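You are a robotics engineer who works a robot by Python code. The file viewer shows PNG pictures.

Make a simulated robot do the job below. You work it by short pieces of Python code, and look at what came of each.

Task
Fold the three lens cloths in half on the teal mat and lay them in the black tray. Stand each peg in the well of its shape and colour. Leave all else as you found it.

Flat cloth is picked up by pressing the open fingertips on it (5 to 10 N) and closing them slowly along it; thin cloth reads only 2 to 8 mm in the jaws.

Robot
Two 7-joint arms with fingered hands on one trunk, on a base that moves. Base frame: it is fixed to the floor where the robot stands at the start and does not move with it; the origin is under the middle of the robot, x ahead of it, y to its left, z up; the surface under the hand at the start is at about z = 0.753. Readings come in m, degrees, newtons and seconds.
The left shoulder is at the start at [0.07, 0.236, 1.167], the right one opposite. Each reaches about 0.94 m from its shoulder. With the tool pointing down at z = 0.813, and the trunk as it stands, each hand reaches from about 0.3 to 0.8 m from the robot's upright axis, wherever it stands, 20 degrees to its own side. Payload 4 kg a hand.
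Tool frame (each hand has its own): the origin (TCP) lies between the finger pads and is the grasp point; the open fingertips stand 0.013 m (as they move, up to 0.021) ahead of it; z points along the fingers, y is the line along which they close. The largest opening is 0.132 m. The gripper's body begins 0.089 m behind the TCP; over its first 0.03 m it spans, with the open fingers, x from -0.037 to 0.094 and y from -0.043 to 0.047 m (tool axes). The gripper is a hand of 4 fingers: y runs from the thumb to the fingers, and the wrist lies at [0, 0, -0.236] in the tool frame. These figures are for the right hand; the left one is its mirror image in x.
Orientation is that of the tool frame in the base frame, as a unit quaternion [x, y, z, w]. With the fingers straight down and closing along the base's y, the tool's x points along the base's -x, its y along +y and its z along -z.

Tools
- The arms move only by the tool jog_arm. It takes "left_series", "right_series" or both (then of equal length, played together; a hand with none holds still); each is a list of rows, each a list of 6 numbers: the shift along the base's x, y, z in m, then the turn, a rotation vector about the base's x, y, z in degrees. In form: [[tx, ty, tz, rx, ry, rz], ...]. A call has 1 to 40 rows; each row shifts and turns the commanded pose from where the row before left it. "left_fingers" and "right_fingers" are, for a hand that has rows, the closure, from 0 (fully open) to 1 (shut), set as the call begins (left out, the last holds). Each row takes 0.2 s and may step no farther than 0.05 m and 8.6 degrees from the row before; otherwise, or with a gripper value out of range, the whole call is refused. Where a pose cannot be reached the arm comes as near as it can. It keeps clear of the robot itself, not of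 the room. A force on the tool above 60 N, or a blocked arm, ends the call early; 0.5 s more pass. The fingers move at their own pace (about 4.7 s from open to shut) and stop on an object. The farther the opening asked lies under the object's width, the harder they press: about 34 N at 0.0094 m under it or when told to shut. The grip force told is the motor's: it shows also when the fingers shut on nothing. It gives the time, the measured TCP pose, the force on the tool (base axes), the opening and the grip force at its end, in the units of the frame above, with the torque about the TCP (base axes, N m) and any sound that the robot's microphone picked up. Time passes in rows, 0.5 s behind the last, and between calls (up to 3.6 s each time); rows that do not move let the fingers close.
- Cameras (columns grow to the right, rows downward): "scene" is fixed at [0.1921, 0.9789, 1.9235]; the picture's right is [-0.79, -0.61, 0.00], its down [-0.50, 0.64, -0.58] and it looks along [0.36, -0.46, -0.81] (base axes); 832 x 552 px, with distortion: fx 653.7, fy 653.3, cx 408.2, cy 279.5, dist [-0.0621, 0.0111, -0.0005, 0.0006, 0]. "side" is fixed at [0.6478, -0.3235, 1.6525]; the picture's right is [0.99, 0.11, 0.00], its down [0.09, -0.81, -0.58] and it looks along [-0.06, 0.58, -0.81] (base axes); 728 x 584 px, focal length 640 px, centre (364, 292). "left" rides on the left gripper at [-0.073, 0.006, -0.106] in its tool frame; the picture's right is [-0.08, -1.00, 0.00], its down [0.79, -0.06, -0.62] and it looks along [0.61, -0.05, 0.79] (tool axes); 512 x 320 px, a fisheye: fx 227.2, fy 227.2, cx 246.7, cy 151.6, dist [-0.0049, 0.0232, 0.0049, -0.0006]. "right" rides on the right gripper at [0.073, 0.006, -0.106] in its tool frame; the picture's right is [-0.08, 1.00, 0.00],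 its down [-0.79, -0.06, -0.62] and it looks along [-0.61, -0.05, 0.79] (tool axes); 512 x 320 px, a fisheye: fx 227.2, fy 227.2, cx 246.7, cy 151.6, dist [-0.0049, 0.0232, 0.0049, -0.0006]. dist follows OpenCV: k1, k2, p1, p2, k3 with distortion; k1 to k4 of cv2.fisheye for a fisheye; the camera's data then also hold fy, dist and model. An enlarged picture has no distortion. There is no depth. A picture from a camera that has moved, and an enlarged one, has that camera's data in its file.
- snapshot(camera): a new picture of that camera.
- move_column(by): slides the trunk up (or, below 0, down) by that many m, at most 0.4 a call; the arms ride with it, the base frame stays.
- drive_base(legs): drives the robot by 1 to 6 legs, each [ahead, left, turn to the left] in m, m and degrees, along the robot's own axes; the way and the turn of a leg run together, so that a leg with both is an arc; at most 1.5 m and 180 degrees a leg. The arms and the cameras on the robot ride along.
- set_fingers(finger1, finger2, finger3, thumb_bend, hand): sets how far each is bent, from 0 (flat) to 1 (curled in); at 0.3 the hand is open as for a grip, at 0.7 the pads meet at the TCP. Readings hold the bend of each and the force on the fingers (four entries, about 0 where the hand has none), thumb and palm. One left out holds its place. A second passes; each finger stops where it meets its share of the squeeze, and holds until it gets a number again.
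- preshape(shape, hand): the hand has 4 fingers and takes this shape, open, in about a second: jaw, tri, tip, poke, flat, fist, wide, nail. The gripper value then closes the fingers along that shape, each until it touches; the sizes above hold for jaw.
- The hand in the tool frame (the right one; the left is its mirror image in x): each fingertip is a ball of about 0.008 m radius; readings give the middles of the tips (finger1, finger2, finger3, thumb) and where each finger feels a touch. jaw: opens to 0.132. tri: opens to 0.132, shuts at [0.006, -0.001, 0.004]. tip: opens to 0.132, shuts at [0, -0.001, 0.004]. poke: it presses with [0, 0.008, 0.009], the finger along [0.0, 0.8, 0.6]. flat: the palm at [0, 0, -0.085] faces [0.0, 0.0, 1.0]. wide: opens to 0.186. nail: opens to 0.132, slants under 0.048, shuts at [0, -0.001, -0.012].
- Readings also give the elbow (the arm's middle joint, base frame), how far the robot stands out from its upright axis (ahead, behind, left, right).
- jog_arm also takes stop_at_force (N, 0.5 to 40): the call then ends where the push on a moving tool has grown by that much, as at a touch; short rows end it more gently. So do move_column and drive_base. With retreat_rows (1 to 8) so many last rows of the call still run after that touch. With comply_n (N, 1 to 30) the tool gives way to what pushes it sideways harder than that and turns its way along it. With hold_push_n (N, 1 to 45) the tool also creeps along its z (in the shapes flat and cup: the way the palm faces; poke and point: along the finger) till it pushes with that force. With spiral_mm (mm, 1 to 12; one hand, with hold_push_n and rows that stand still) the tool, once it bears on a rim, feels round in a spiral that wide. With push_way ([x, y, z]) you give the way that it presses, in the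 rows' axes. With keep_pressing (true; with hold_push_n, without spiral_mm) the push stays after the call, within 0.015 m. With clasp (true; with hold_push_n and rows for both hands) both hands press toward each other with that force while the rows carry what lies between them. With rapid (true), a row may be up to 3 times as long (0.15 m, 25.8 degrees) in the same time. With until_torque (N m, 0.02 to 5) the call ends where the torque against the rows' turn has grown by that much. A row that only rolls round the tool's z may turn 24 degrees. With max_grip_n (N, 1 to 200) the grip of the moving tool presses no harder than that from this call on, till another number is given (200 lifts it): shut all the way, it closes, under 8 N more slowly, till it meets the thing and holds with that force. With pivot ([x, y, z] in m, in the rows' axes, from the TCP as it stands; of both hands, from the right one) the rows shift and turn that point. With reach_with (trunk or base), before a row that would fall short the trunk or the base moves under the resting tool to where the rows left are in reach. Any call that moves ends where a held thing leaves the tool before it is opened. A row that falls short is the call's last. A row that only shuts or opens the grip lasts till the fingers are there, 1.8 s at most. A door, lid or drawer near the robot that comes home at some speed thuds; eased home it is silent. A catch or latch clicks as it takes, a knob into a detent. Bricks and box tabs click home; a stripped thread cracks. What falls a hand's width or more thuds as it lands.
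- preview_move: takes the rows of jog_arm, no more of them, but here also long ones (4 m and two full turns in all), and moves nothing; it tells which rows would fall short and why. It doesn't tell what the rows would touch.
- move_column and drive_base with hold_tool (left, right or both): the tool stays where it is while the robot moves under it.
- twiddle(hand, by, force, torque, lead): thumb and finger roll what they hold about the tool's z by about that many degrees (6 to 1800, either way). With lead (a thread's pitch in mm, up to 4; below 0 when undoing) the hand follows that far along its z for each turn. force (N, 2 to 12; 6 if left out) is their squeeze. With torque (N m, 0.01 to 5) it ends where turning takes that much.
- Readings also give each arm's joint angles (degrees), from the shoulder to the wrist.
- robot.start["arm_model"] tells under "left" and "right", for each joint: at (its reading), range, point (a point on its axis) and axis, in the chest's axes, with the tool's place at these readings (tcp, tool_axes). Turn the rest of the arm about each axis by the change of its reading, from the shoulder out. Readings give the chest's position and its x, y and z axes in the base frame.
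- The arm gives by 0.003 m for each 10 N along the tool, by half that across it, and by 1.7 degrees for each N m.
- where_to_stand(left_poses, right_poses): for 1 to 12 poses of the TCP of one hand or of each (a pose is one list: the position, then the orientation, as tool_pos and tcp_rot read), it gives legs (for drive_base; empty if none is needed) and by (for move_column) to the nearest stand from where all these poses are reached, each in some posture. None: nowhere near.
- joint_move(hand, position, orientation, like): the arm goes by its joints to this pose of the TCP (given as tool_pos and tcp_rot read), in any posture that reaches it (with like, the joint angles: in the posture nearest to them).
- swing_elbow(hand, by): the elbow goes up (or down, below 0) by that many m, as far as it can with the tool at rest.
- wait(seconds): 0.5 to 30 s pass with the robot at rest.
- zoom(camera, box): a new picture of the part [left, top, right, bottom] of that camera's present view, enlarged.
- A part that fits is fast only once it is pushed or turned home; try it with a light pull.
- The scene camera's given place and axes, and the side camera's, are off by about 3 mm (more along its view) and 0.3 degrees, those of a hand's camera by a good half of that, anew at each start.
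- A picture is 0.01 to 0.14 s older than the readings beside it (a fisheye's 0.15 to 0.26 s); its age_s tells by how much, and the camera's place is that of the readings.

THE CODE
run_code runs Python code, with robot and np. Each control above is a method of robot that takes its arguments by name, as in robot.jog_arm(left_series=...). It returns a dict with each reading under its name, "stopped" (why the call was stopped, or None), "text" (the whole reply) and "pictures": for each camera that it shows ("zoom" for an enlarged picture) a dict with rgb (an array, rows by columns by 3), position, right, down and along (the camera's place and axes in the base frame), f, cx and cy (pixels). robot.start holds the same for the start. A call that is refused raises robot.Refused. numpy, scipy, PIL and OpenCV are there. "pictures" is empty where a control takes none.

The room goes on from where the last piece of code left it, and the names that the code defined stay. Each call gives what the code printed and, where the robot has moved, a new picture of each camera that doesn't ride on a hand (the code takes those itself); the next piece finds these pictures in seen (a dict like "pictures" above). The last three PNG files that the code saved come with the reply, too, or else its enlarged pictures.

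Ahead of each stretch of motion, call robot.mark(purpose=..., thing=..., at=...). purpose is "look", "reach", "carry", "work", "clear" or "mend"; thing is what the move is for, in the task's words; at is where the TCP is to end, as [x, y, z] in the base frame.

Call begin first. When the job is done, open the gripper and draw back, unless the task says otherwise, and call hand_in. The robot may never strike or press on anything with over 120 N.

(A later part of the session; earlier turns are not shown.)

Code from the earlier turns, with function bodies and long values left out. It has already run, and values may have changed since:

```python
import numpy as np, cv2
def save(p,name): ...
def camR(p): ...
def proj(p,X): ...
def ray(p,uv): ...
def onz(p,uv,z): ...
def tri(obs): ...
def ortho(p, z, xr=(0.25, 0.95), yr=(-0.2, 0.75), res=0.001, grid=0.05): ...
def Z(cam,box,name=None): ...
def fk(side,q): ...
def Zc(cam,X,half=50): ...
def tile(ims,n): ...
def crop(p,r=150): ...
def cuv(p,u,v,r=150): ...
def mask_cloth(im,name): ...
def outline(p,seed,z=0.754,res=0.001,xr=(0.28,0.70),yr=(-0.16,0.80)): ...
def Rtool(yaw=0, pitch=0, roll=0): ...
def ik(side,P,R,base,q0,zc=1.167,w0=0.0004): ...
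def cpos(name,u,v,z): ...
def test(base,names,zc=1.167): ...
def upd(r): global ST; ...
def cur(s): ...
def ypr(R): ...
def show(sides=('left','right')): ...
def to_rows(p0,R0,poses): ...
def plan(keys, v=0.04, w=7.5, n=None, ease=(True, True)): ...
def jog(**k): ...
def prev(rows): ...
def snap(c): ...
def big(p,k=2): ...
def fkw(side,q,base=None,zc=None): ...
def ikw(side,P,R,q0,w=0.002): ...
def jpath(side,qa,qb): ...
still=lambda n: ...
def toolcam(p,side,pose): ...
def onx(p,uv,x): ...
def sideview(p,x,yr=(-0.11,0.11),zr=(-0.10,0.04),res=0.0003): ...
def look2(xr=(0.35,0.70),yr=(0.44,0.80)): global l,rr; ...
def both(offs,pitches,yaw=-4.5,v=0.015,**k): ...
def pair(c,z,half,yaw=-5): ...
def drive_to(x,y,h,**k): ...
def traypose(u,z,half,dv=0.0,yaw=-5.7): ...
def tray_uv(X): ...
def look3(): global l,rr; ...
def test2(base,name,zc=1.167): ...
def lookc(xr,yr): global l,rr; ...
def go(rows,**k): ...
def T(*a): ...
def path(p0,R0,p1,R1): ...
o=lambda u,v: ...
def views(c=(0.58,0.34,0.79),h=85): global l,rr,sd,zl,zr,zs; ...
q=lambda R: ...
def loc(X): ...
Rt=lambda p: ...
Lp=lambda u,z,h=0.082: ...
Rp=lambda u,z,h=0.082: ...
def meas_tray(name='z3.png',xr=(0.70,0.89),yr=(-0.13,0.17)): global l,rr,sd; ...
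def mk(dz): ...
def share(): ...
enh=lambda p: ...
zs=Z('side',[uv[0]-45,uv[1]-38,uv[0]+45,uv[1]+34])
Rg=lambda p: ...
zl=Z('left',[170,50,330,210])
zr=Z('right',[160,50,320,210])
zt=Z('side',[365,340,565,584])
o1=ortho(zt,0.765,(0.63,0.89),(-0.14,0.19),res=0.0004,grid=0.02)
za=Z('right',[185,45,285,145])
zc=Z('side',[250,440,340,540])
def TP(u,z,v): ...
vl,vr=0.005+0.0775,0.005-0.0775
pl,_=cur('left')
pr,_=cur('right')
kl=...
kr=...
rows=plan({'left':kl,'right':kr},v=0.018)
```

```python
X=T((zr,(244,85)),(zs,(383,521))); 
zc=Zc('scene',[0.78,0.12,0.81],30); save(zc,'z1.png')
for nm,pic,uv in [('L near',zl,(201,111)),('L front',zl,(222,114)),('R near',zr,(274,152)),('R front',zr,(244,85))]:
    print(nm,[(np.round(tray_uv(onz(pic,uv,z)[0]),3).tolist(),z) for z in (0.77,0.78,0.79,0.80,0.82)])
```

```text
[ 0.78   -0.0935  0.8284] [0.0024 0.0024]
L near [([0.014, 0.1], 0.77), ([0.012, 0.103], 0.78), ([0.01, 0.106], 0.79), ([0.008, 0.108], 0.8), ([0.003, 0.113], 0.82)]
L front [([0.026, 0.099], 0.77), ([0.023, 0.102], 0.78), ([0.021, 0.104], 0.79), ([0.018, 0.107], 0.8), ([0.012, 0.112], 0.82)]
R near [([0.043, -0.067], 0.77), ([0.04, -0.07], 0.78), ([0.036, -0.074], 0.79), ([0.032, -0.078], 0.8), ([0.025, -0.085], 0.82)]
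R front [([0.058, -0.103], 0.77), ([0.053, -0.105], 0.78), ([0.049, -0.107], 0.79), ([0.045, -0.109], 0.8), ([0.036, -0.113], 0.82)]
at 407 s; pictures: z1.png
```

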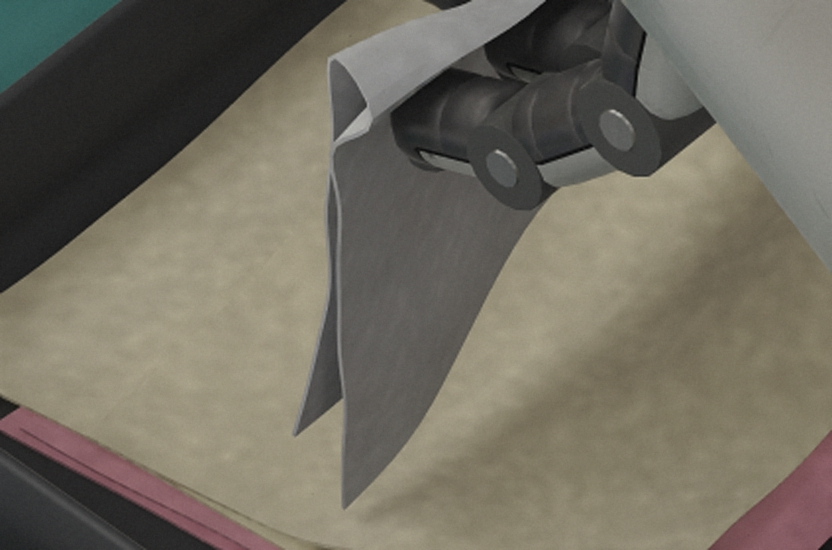

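```python
for nm,a,b in [('near',(201,111),(345,508)),('front',(222,114),(295,435))]:
    X=T((zl,a),(zc,b))
print(tray_uv(np.array([0.78,-0.0935,0.8284])))
```

```text
[0.7917 0.1178 0.7417] [0.002 0.002]
[0.8021 0.1181 0.7535] [0.0023 0.0023]
[ 0.0318 -0.1169]
at 407 s; pictures: none, as the robot has not moved
```

```python
robot.mark(purpose='carry',thing='grey lens cloth',at=[0.73,0.034,0.796])
wl=[(0.028,0.893,18),(0.040,0.885,18),(0.029,0.870,18),(0.009,0.851,17),(-0.011,0.828,15),(-0.029,0.808,11),(-0.042,0.793,6)]
wr=[(0.015,0.893,18),(0.021,0.885,18),(0.014,0.870,18),(0.010,0.851,17),(0.003,0.830,15),(-0.011,0.812,11),(-0.023,0.800,6)]
kl=[(TP(u,z,vl-0.001*i/6),Rt(p)) for i,(u,z,p) in enumerate(wl)]
kr=[(TP(u,z,vr+0.001*i/6),Rt(p)) for i,(u,z,p) in enumerate(wr)]
print([round(np.linalg.norm(a[0]-b[0]),4) for a,b in zip(kl,kr)])
rows=plan({'left':kl,'right':kr},v=0.009)
r=go(rows)
show(['left','right'])
views((0.76,0.03,0.79),120)
zc=Zc('scene',[0.77,0.10,0.78],45); save(zc,'z3.png')
```

```text
[np.float64(0.1555), np.float64(0.1558), np.float64(0.1551), np.float64(0.154), np.float64(0.1543), np.float64(0.1544), np.float64(0.1543)]
t 411.7 stopped None base [0.1614, 0.2742, -18.1] chest [0.1665, 0.2679, 1.2512]
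  left [0.726  0.1116 0.7929] ypr [-5.6  5.6  0. ] F [0.2, 0.1, 0.1] gap 0.0147 grip 0.1 ff [0.0, 0.0, 0.1, 0.1, 0.0, 0.0] q [91.9, 2.9, -123.2, 73.4, -57.9, 5.0, -4.6]
  right [ 0.7302 -0.0424  0.7994] ypr [-5.7  5.6  0. ] F [-0.6, -0.2, 0.1] gap 0.0154 grip 0.0 ff [0.0, 0.0, 0.1, 0.0, 0.0, 0.0] q [87.7, 16.2, -114.4, 67.9, -61.5, 3.2, -48.2]
at 412 s; pictures: scene, side, z1.png, z2.png, z3.png
```

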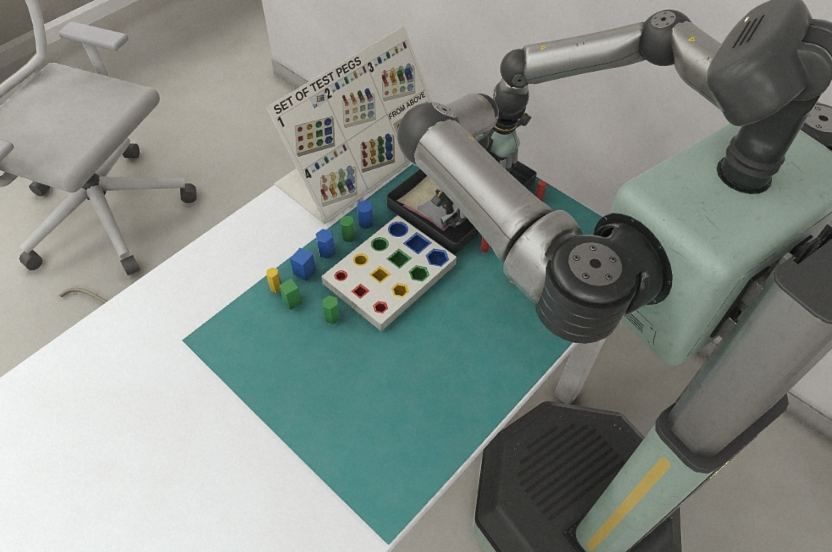

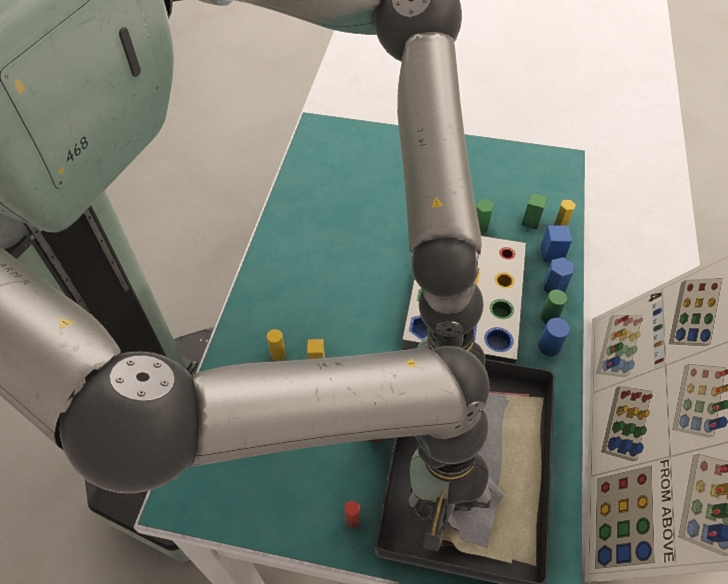

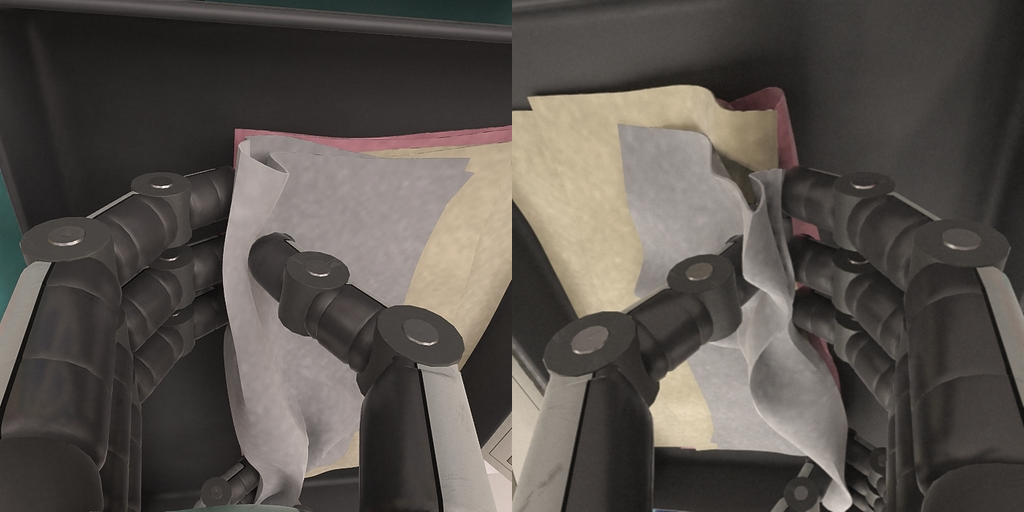

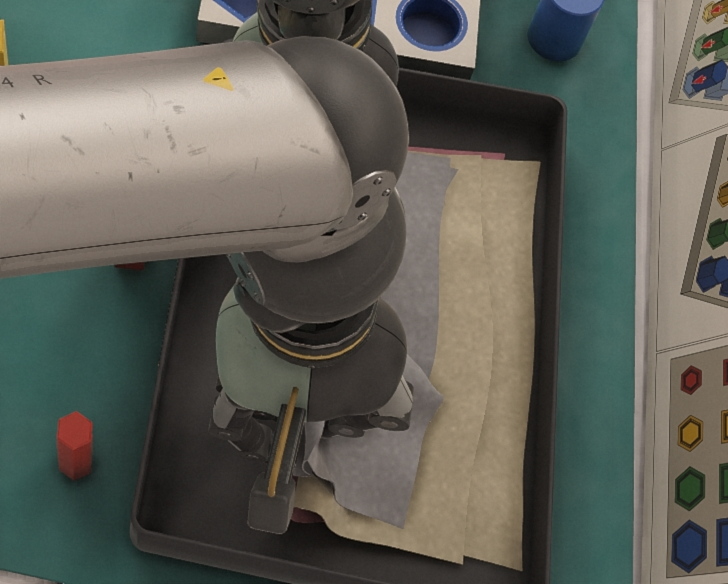

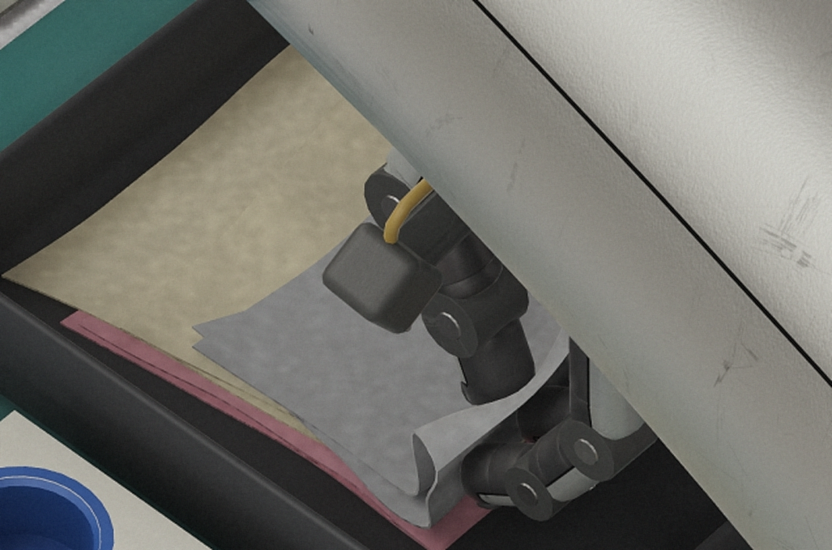

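```python
za=Z('right',[150,60,300,210]); zb=Z('right',[155,130,305,280]); save(tile([za['rgb'],zb['rgb']],2),'z1.png')
zc=Z('side',[440,470,530,560]); save(zc,'z2.png')
print(tray_uv(onz(zs,(442,402),0.768)[0]),tray_uv(onz(zs,(404,526),0.768)[0]),tray_uv(onz(zs,(456,169),0.765)[0]))
```

```text
[ 0.0522 -0.0425] [ 0.0378 -0.1144] [0.0488 0.1064]
at 412 s; pictures: z1.png, z2.png
```

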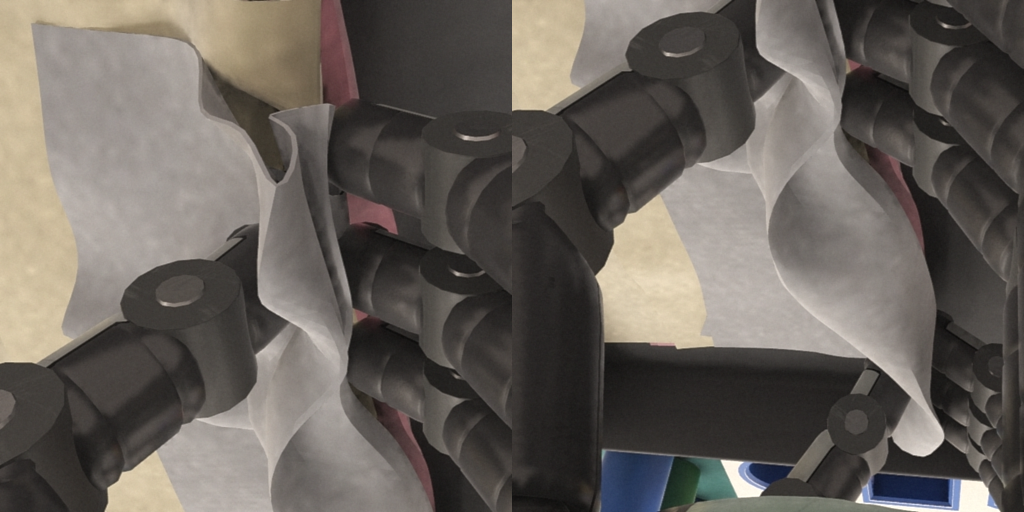

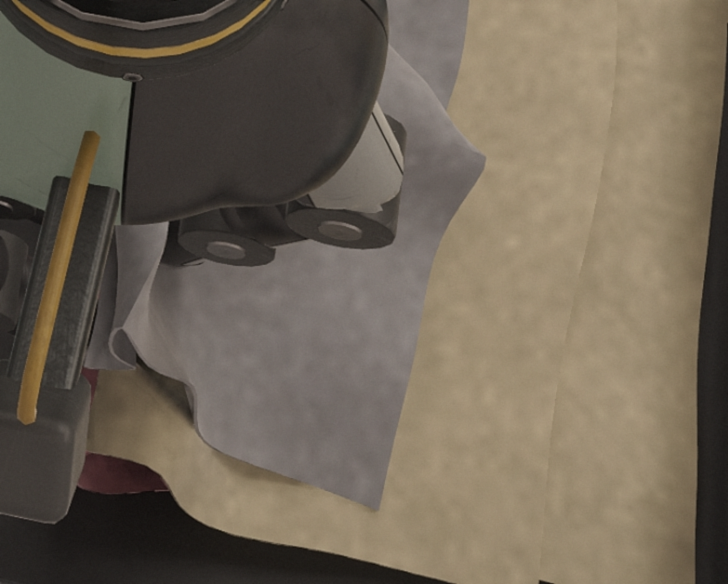

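```python
robot.mark(purpose='carry',thing='grey lens cloth',at=np.round(TP(-0.029,0.798,vr-0.018),3).tolist())
rows=plan({'right':[(TP(-0.029,0.798,vr-0.018),Rt(4))]},v=0.005)
r=go(rows)
show(['left','right'])
views((0.76,0.03,0.79),120)
```

```text
t 413.3 stopped None base [0.1614, 0.2742, -18.1] chest [0.1664, 0.2677, 1.2512]
  left [0.7261 0.1107 0.7934] ypr [-5.6  5.6 -0.1] F [0.1, -2.5, 0.3] gap 0.0147 grip 0.0 ff [0.1, 0.1, 0.0, 0.1, 0.0, 0.1] q [92.0, 2.8, -123.2, 73.3, -57.9, 5.0, -4.6]
  right [ 0.7221 -0.0604  0.7986] ypr [-5.5  4.1  0.4] F [-0.4, 3.3, -0.2] gap 0.0154 grip 0.2 ff [0.0, 0.0, 0.0, 0.0, 0.0, 0.0] q [87.9, 17.8, -114.8, 67.5, -62.0, 5.0, -50.4]
at 413 s; pictures: scene, side, z1.png, z2.png
```

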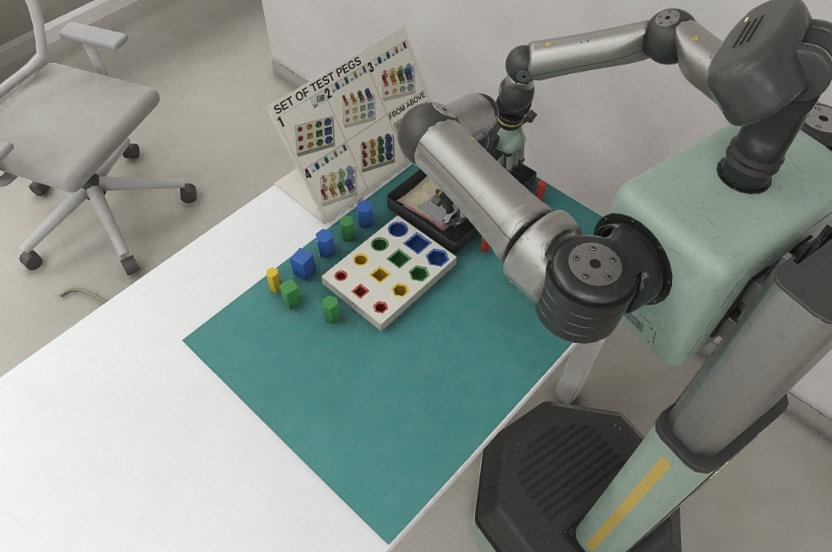

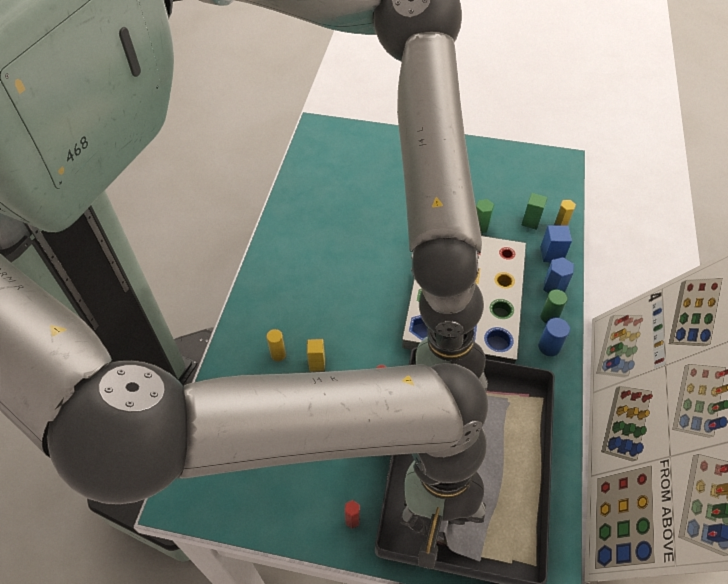

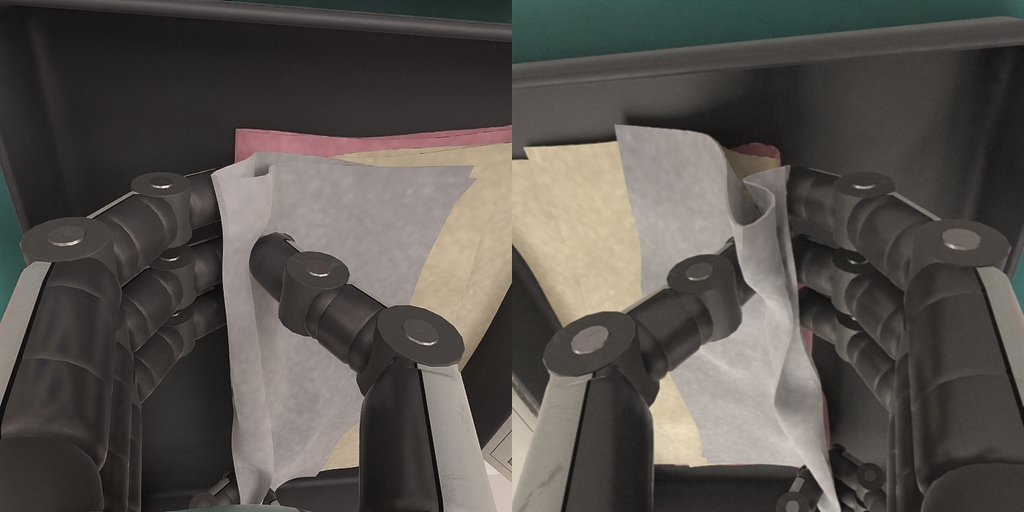

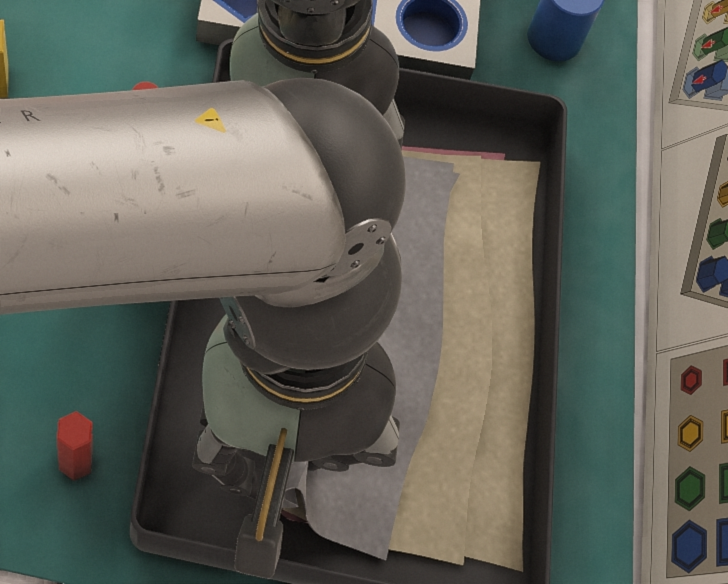

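```python
robot.mark(purpose='clear',thing='grey lens cloth',at=np.round(TP(-0.085,0.85,0),3).tolist())
vl2=tray_uv(cur('left')[0])[1]; vr2=tray_uv(cur('right')[0])[1]
wl=[(-0.047,0.793,5),(-0.057,0.797,3),(-0.072,0.811,2),(-0.083,0.835,2)]
wr=[(-0.034,0.798,3),(-0.047,0.799,2),(-0.066,0.810,2),(-0.080,0.835,2)]
kl=[(TP(u,z,vl2),Rt(p)) for u,z,p in wl]
kr=[(TP(u,z,vr2+0.002),Rt(p)) for u,z,p in wr]
rows=plan({'left':kl,'right':kr},v=0.0055)
print(len(rows['left_series']))
r=go(rows,left_fingers=0.72,right_fingers=0.72)
show(['left','right'])
views((0.75,0.03,0.79),120)
zc=Zc('scene',[0.75,0.08,0.78],50); save(zc,'z3.png')
```

```text
15
t 416.7 stopped None base [0.1614, 0.2742, -18.1] chest [0.1664, 0.2679, 1.254]
  left [0.6856 0.1154 0.8344] ypr [-5.7  2.3  0.1] F [0.1, 0.2, 0.1] gap 0.0371 grip 0.1 ff [0.0, 0.1, 0.1, 0.0, 0.1, 0.0] q [95.6, 5.6, -118.8, 82.7, -62.6, 6.5, 0.1]
  right [ 0.6712 -0.0541  0.8344] ypr [-6.   2.  -0.1] F [-0.3, 0.4, -0.1] gap 0.036 grip 0.0 ff [0.0, 0.1, 0.1, 0.0, 0.1, 0.0] q [92.0, 24.4, -113.1, 82.9, -66.6, 2.7, -42.9]
at 417 s; pictures: scene, side, z1.png, z2.png, z3.png
```

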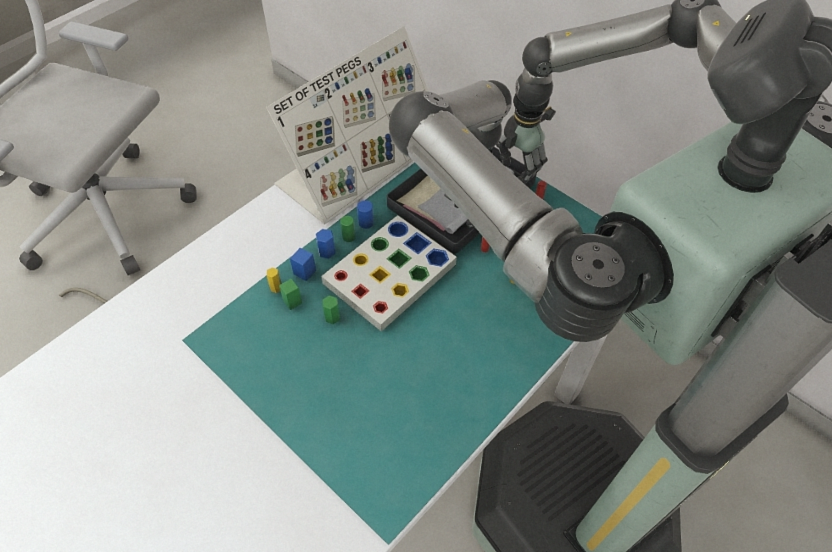

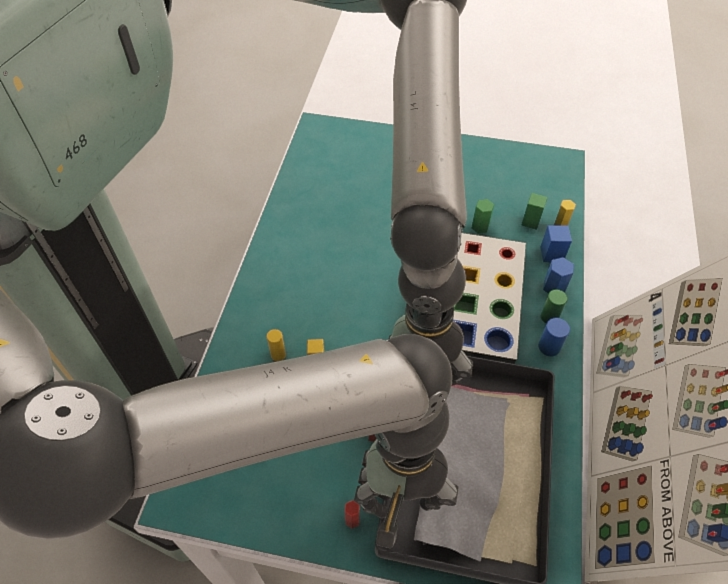

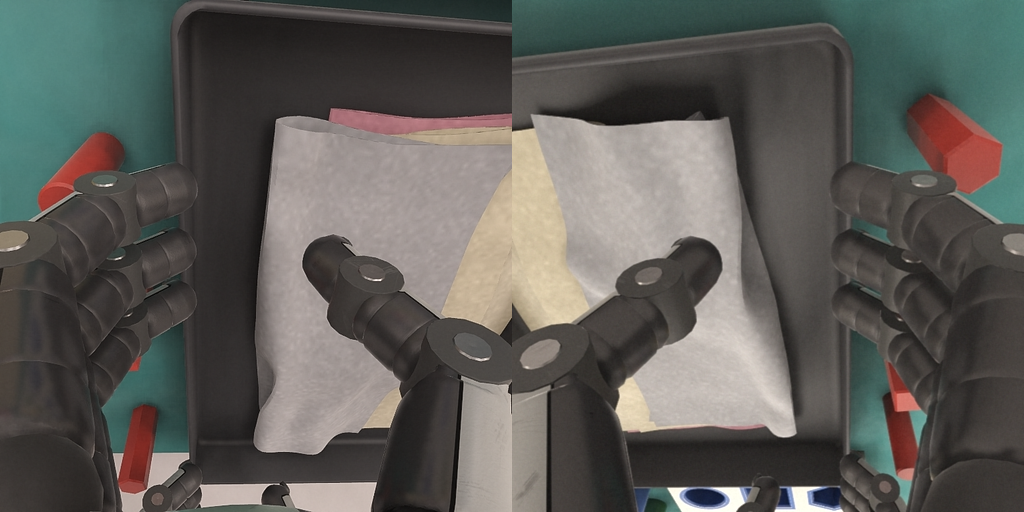

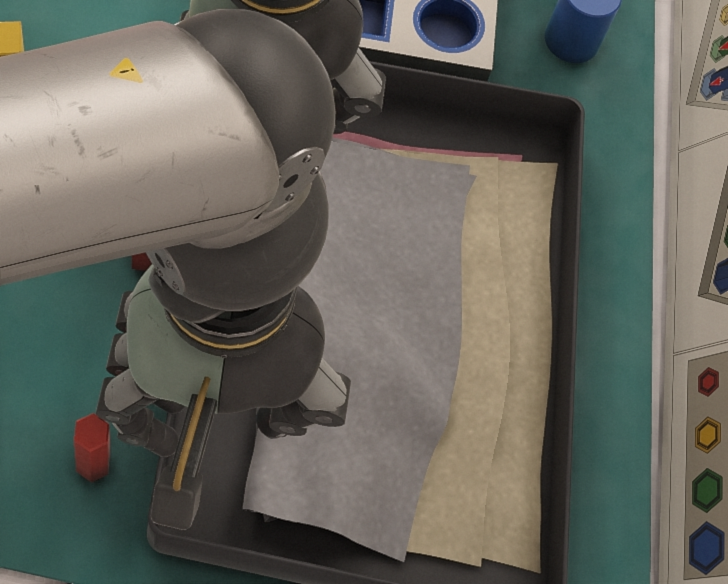

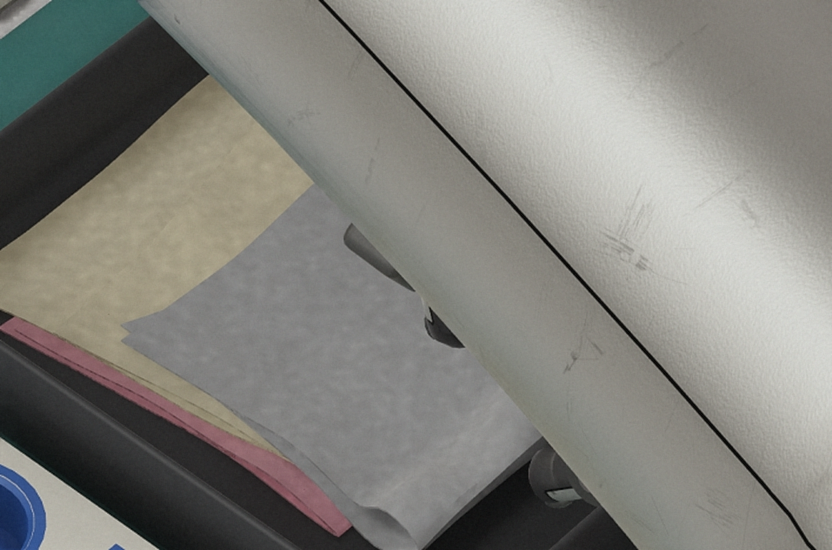

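```python
za=Z('right',[120,50,250,130]); save(za,'z1.png')
zc=Z('side',[405,505,495,575]); save(zc,'z2.png')
zb=Z('right',[130,90,270,230]); save(zb,'z3.png')
```

```text
at 417 s; pictures: z1.png, z2.png, z3.png
```

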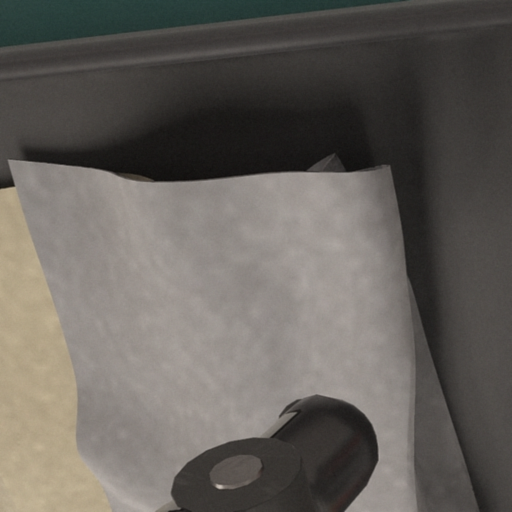

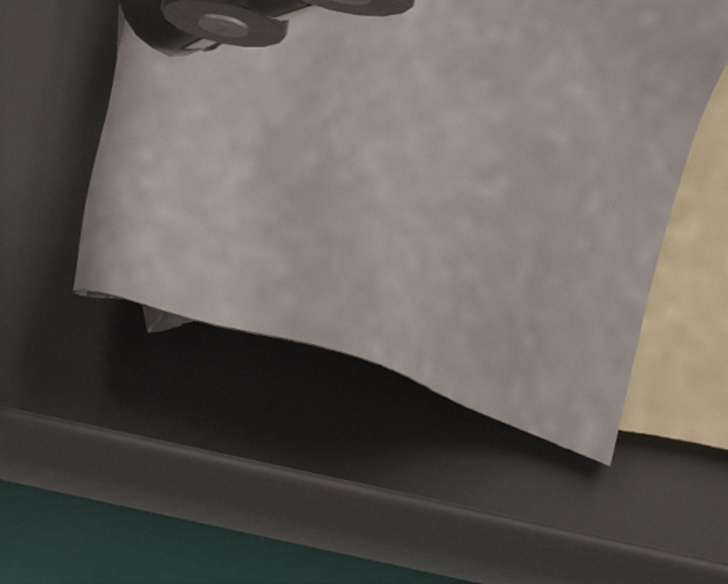

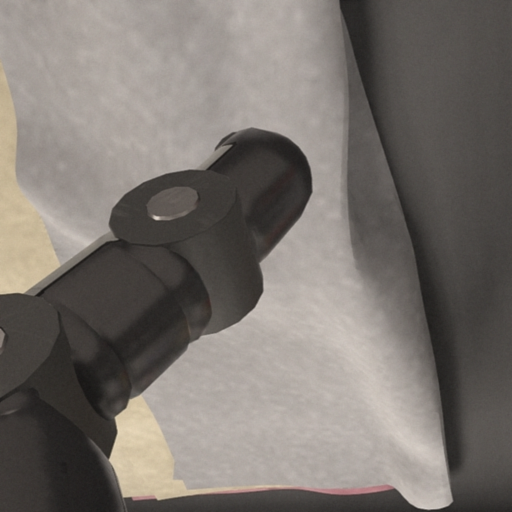

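```python
def TT(a,b):
    X=tri([a,b]) if False else None
for nm,a,b in [('fold end',(389,166),(75,292)),('small pt',(335,154),(148,331)),('top corner',(8,160),(611,464)),('mid',(160,181),(365,357))]:
    print(nm,end=' '); X=T((za,a),(zc,b))
    try: print(tray_uv(X))
    except Exception as e: print(e)
```

```text
fold end [ 0.6894 -0.0934  0.7824] [0.0032 0.0032]
[-0.0583 -0.1258]
small pt [ 0.7023 -0.0955  0.7721] [0.0033 0.0033]
[-0.0453 -0.1266]
top corner [ 0.7784 -0.1059  0.7649] [0.0034 0.0034]
[ 0.0314 -0.1294]
mid [ 0.736  -0.099   0.7846] [0.003 0.003]
[-0.0115 -0.1268]
at 417 s; pictures: none, as the robot has not moved
```

```python
from scipy.ndimage import gaussian_filter, uniform_filter
def grabavg(cam,box,n=4):
    ps=[Z(cam,box) for _ in range(n)]
    p=dict(ps[0]); p['rgb']=np.mean([q['rgb'].astype(np.float32) for q in ps],0); return p
pa=grabavg('side',[410,440,530,570]); pb=grabavg('right',[110,50,270,230])
def samp(p,P,shape):
    uv=proj(p,P).reshape(*shape,2).astype(np.float32)
    g=np.log(p['rgb'].astype(np.float32).mean(2)+5)
    return cv2.remap(g,uv[...,0],uv[...,1],cv2.INTER_LINEAR,borderValue=np.nan)
def sweep(pa,pb,ur,vr_,zs_,res=0.0005,win=25,off=(0,0,0)):
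    us=np.arange(ur[1],ur[0],-res); vs=np.arange(vr_[1],vr_[0],-res)
    U,V=np.meshgrid(us,vs,indexing='ij')
    O=cpos('tray',0,0,0); eu=cpos('tray',1,0,0)-O; ev=cpos('tray',0,1,0)-O
    out=[]
    for z in zs_:
        P=O+U.ravel()[:,None]*eu+V.ravel()[:,None]*ev+[0,0,z]
        A=np.nan_to_num(samp(pa,P,U.shape)); B=np.nan_to_num(samp(pb,P+off,U.shape))
        A=gaussian_filter(A,1.2)-gaussian_filter(A,6); B=gaussian_filter(B,1.2)-gaussian_filter(B,6)
        A=np.clip(A,-0.02,0.02); B=np.clip(B,-0.02,0.02)
        out.append(uniform_filter(A*B,win)/np.sqrt(uniform_filter(A*A,win)*uniform_filter(B*B,win)+1e-14))
    return np.array(out),us,vs
zs_=np.arange(0.752,0.80,0.001)
best=None
for du in np.arange(-0.008,0.0081,0.002):
    C,us,vs=sweep(pa,pb,(-0.07,0.07),(-0.135,0.01),zs_[::2],res=0.001,win=15,off=(du,0,0))
    s=C.max(0).mean(); print(round(du,3),round(s,3))
```

```text
-0.008 0.419
-0.006 0.431
-0.004 0.442
-0.002 0.457
0.0 0.46
0.002 0.466
0.004 0.467
0.006 0.462
0.008 0.455
at 417 s; pictures: 850_zoom.png, 851_zoom.png, 852_zoom.png
```

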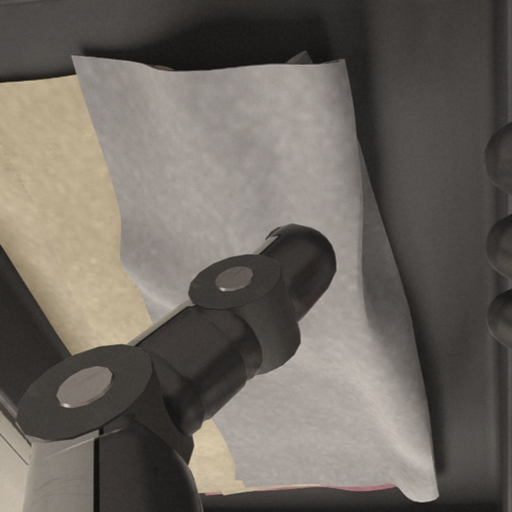

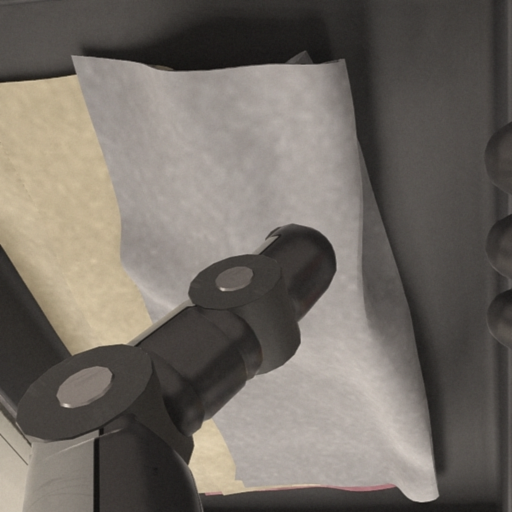

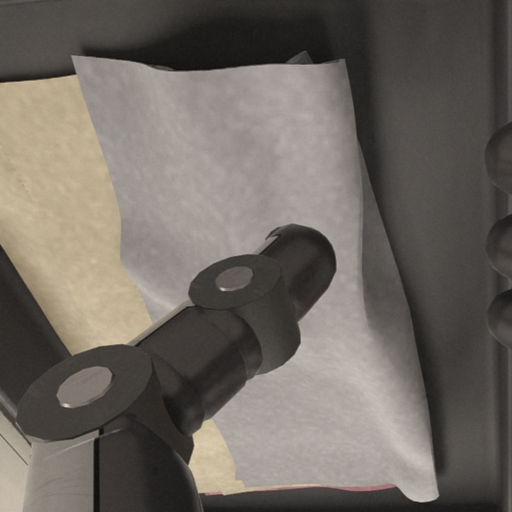

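```python
def rayres(a,b):
    o1,d1=ray(*a); o2,d2=ray(*b); d1=np.ravel(d1); d2=np.ravel(d2); d1=d1/np.linalg.norm(d1); d2=d2/np.linalg.norm(d2)
    n=np.cross(d1,d2); n/=np.linalg.norm(n); return n*np.dot(o2-o1,n),np.degrees(np.arccos(d1@d2))
try:
    off,ang=rayres((zc,(611,464)),(za,(8,160))); print(off,ang)
except Exception as e: print(e)
```

```text
not enough values to unpack (expected 2, got 1)
at 417 s; pictures: none, as the robot has not moved
```

```python
def rayres(a,b):
    o1=np.array(a[0]['position']); o2=np.array(b[0]['position']); d1=ray(*a)[0]; d2=ray(*b)[0]
    n=np.cross(d1,d2); n/=np.linalg.norm(n); return n*np.dot(o2-o1,n),np.degrees(np.arccos(d1@d2))
off,ang=rayres((zc,(611,464)),(za,(8,160))); print(off,ang)
C,us,vs=sweep(pa,pb,(-0.07,0.07),(-0.135,0.01),zs_,res=0.0005,win=25,off=off)
print(C.max(0).mean())
Cs=gaussian_filter(C,(1,4,4)); H=zs_[Cs.argmax(0)]; Q=Cs.max(0)
im=cv2.applyColorMap(np.uint8(np.clip((H-0.755)/0.04,0,1)*255),cv2.COLORMAP_TURBO)[...,::-1].copy(); im[Q<0.35]=0
im=cv2.resize(im,None,fx=2.5,fy=2.5,interpolation=cv2.INTER_NEAREST); save(im,'z1.png')
np.set_printoptions(linewidth=200)
print('v',np.round(vs[10::20]*100,0))
for i in range(10,len(us),20): print('%5.1f'%(us[i]*100),' '.join('%3d'%round((h-0.757)*1000) if q>0.35 else '  .' for h,q in zip(H[i,10::20],Q[i,10::20])))
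```

```text
[0.0013 0.0064 0.0017] 27.51115137185841
0.53423446
v [  0.  -1.  -2.  -3.  -4.  -5.  -6.  -7.  -8.  -9. -10. -11. -12. -13. -14.]
  6.5   .   .   .   7   8   9   9   8   7   7   7   .  -5  -5   .
  5.5   .   .   .   7   8   7   8   7   7   7   7   7   6  -5  -3
  4.5   .   .   .   .  10   .   6   9   9   8   7   7   7   5   4
  3.5   .   .   .   .   .  30  15  13  10   9   9   9   9   8   8
  2.5   .   .   2   .   .   .  17  15  13   .  12  11  10   9   8
  1.5  24   .   4   .   .  19   .   .   .  16   .  16  13  11  14
  0.5  43   .   .   .   .   .   .   .  20  22  22  21  -5  15  16
 -0.5  -5   .   .   .   .   .  -5   .   .  27  27  27  -5   3  17
 -1.5   .   .   .   .   .   .   .   .   .  29  29  29  29  29  25
 -2.5   5   .  32  19   .   .  11  19  20  29  31  30  28  30  43
 -3.5  17   .   .  37   .   .   .  18   .  40  40  28   0  27  43
 -4.5   .  13  43   5   .   .  16   .   .  -4   8  29  -3  32  43
 -5.5   .   .   .   .  -5   0   .   .   .  12  17  25  26  26   8
 -6.5   .   .   .  37   .   .   .   .   6  14  17  20  25  22  14
at 417 s; pictures: z1.png
```

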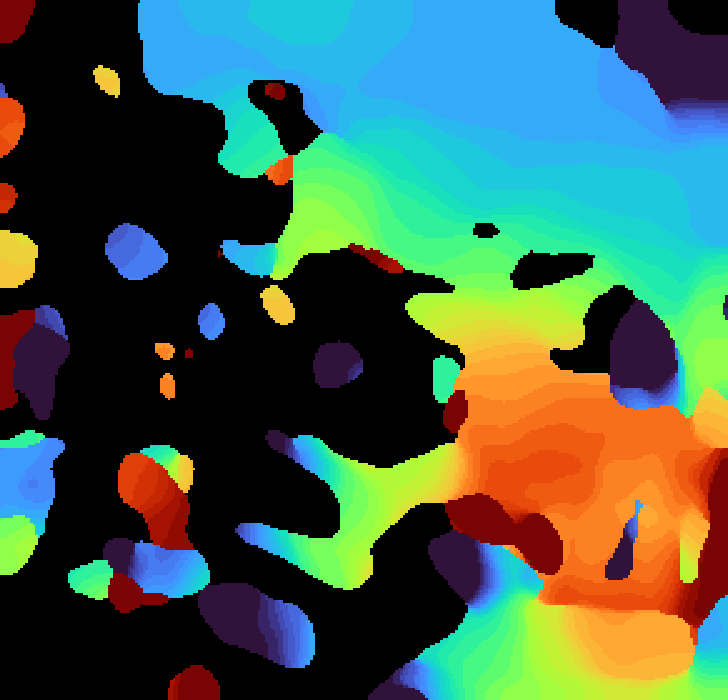

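```python
import time; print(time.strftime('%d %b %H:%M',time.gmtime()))
tgt=np.array([0.722,-0.192,0.79])
robot.mark(purpose='look',thing='grey lens cloth',at=tgt.tolist())
k=[((0.69,-0.11,0.842),Rtool(-5.7,1,6)),((0.712,-0.172,0.822),Rtool(-5.7,0,15)),(tgt,Rtool(-5.7,0,20))]
rows=plan({'right':k},v=0.02)
r=go(rows)
show(['right'])
pr1=snap('right'); save(big(pr1['rgb'],2),'z1.png')
zq=Zc('right',[0.735,-0.095,0.776],45); save(zq,'z2.png')
```

```text
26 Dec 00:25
t 420.0 stopped None base [0.1614, 0.2742, -18.1] chest [0.1664, 0.2673, 1.251]
  right [ 0.7223 -0.1929  0.7897] ypr [-5.6 -0.1 19.5] F [-0.6, 0.6, -0.1] gap 0.036 grip 0.0 ff [0.0, 0.0, 0.0, 0.0, 0.0, 0.1] q [82.1, 16.4, -129.1, 27.6, -55.2, 50.2, -76.6]
Traceback (most recent call last):
  File "code165", line 8, in <module>
    pr1=snap('right'); save(big(pr1['rgb'],2),'z1.png')
                            ~~~^^^^^^^^^^^^^^
  File "code11", line 44, in big
    def big(p,k=2): return cv2.resize(p['rgb'],None,fx=k,fy=k,interpolation=cv2.INTER_CUBIC)
                                      ~^^^^^^^
IndexError: only integers, slices (`:`), ellipsis (`...`), numpy.newaxis (`None`) and integer or boolean arrays are valid indices
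at 420 s; pictures: scene, side
```

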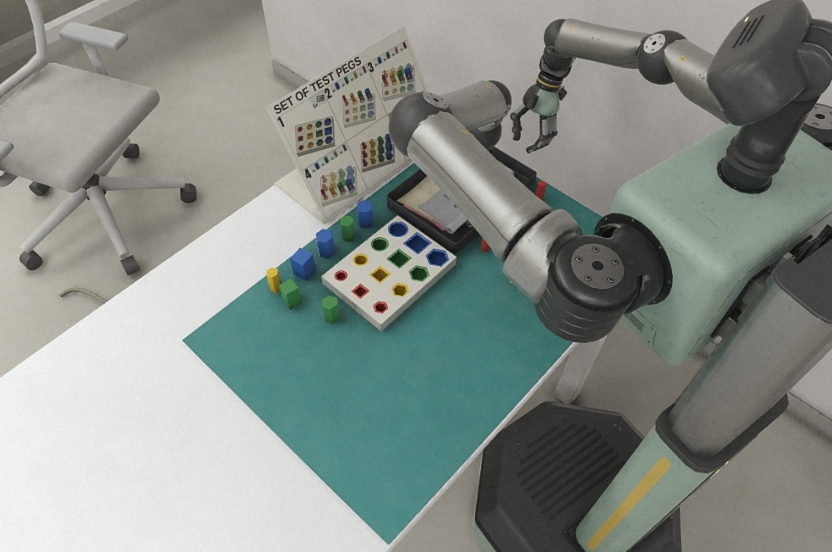

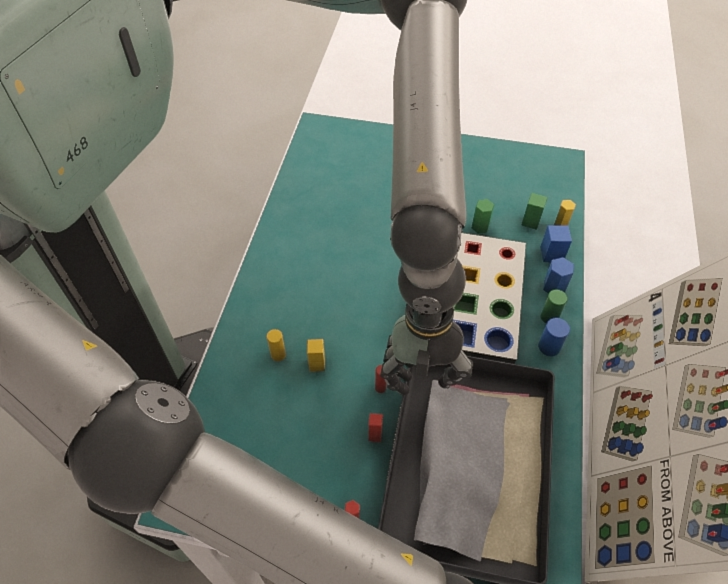

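```python
pr1=snap('right'); save(big(pr1,2)[::-1,::-1].copy(),'z1.png')
uv=proj(pr1,[0.735,-0.095,0.776])[0]; print(uv)
zq=grabavg('right',[uv[0]-55,uv[1]-55,uv[0]+55,uv[1]+55],6)
g=np.clip((zq['rgb']/255.)**0.7*255,0,255).astype(np.uint8)
save(cv2.resize(g[::-1,::-1].copy(),None,fx=2,fy=2,interpolation=cv2.INTER_CUBIC),'z2.png')
zt=Z('side',[365,340,565,584]); save(zt,'z3.png')
```

```text
[251.2632 185.4552]
at 420 s; pictures: z1.png, z2.png, z3.png
```

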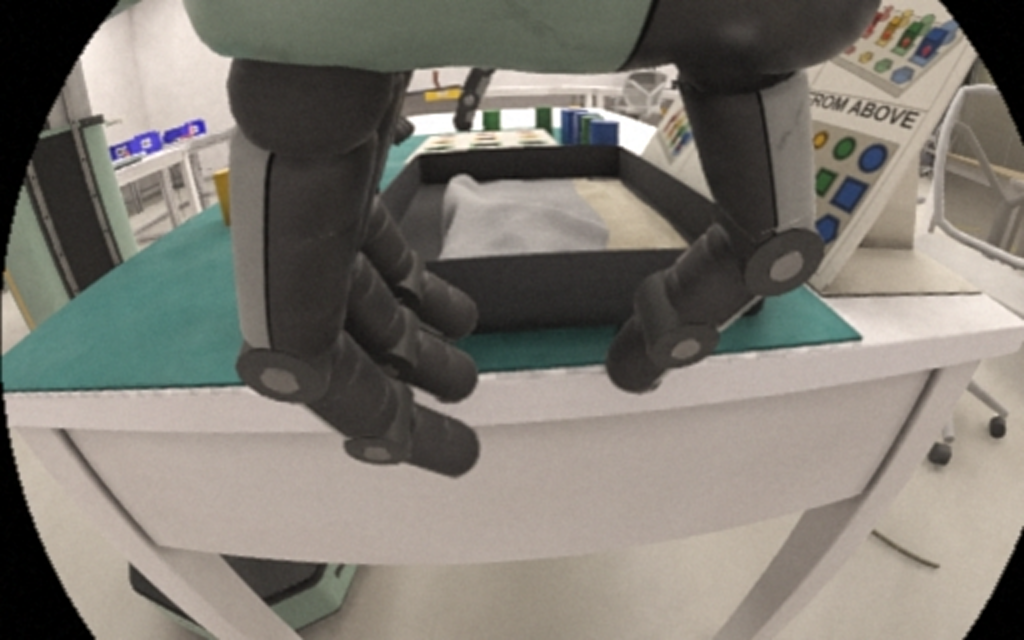

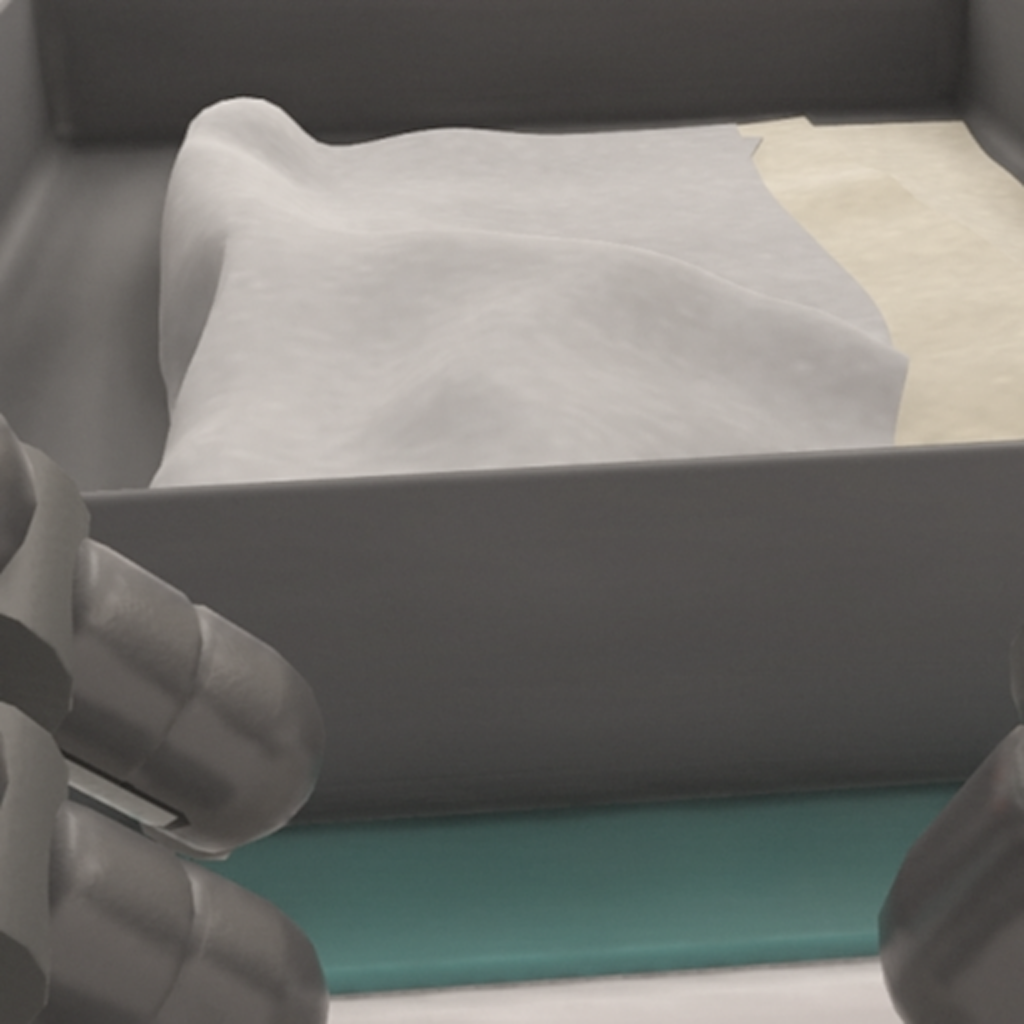

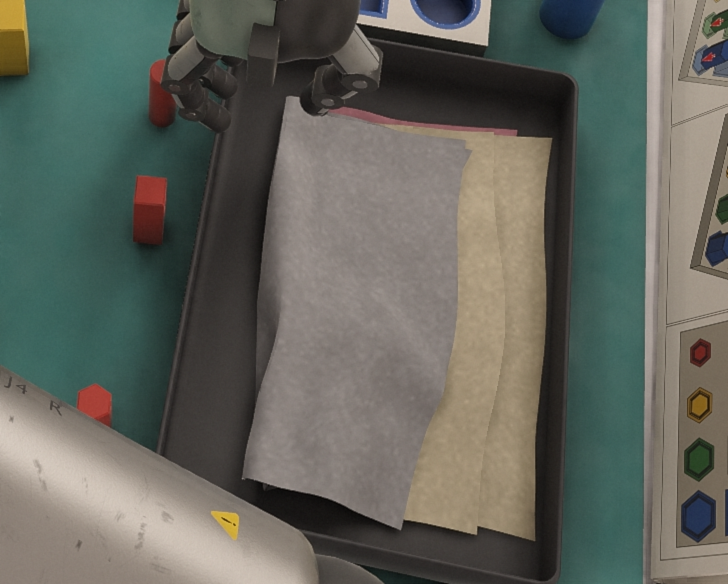

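```python
print('rim',[np.round(onz(zq,(512-256,512-235),z)[0],3).tolist() for z in (0.785,0.79,0.795,0.80)])
print('rim side',[np.round(onz(zt,(350,556),z)[0],3).tolist() for z in (0.785,0.79,0.795,0.80)])
tgt=np.array([0.722,-0.152,0.826])
robot.mark(purpose='look',thing='grey lens cloth',at=tgt.tolist())
rows=plan({'right':[(tgt,Rtool(-5.7,0,10))]},v=0.018)
r=go(rows)
show(['right'])
pr2=snap('right')
uv=proj(pr2,[0.737,-0.095,0.776])[0]; print(uv)
zq2=grabavg('right',[uv[0]-62,uv[1]-62,uv[0]+62,uv[1]+62],6)
g=np.clip((zq2['rgb']/255.)**0.6*255,0,255).astype(np.uint8)
save(cv2.resize(g[::-1,::-1].copy(),None,fx=2,fy=2,interpolation=cv2.INTER_CUBIC),'z2.png')
```

```text
rim [[0.734, -0.097, 0.785], [0.733, -0.109, 0.79], [0.731, -0.122, 0.795], [0.729, -0.134, 0.8]]
rim side [[0.748, -0.13, 0.785], [0.747, -0.132, 0.79], [0.747, -0.133, 0.795], [0.746, -0.134, 0.8]]
t 421.7 stopped None base [0.1614, 0.2742, -18.1] chest [0.1664, 0.2672, 1.251]
  right [ 0.7204 -0.1504  0.8264] ypr [-5.6 -0.1 10.3] F [-0.5, 0.6, -0.1] gap 0.036 grip 0.0 ff [0.0, 0.0, 0.1, 0.1, 0.0, 0.0] q [88.8, 22.9, -115.8, 52.1, -64.2, 24.3, -68.8]
[239.0866 143.4084]
at 422 s; pictures: scene, side, z2.png
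```

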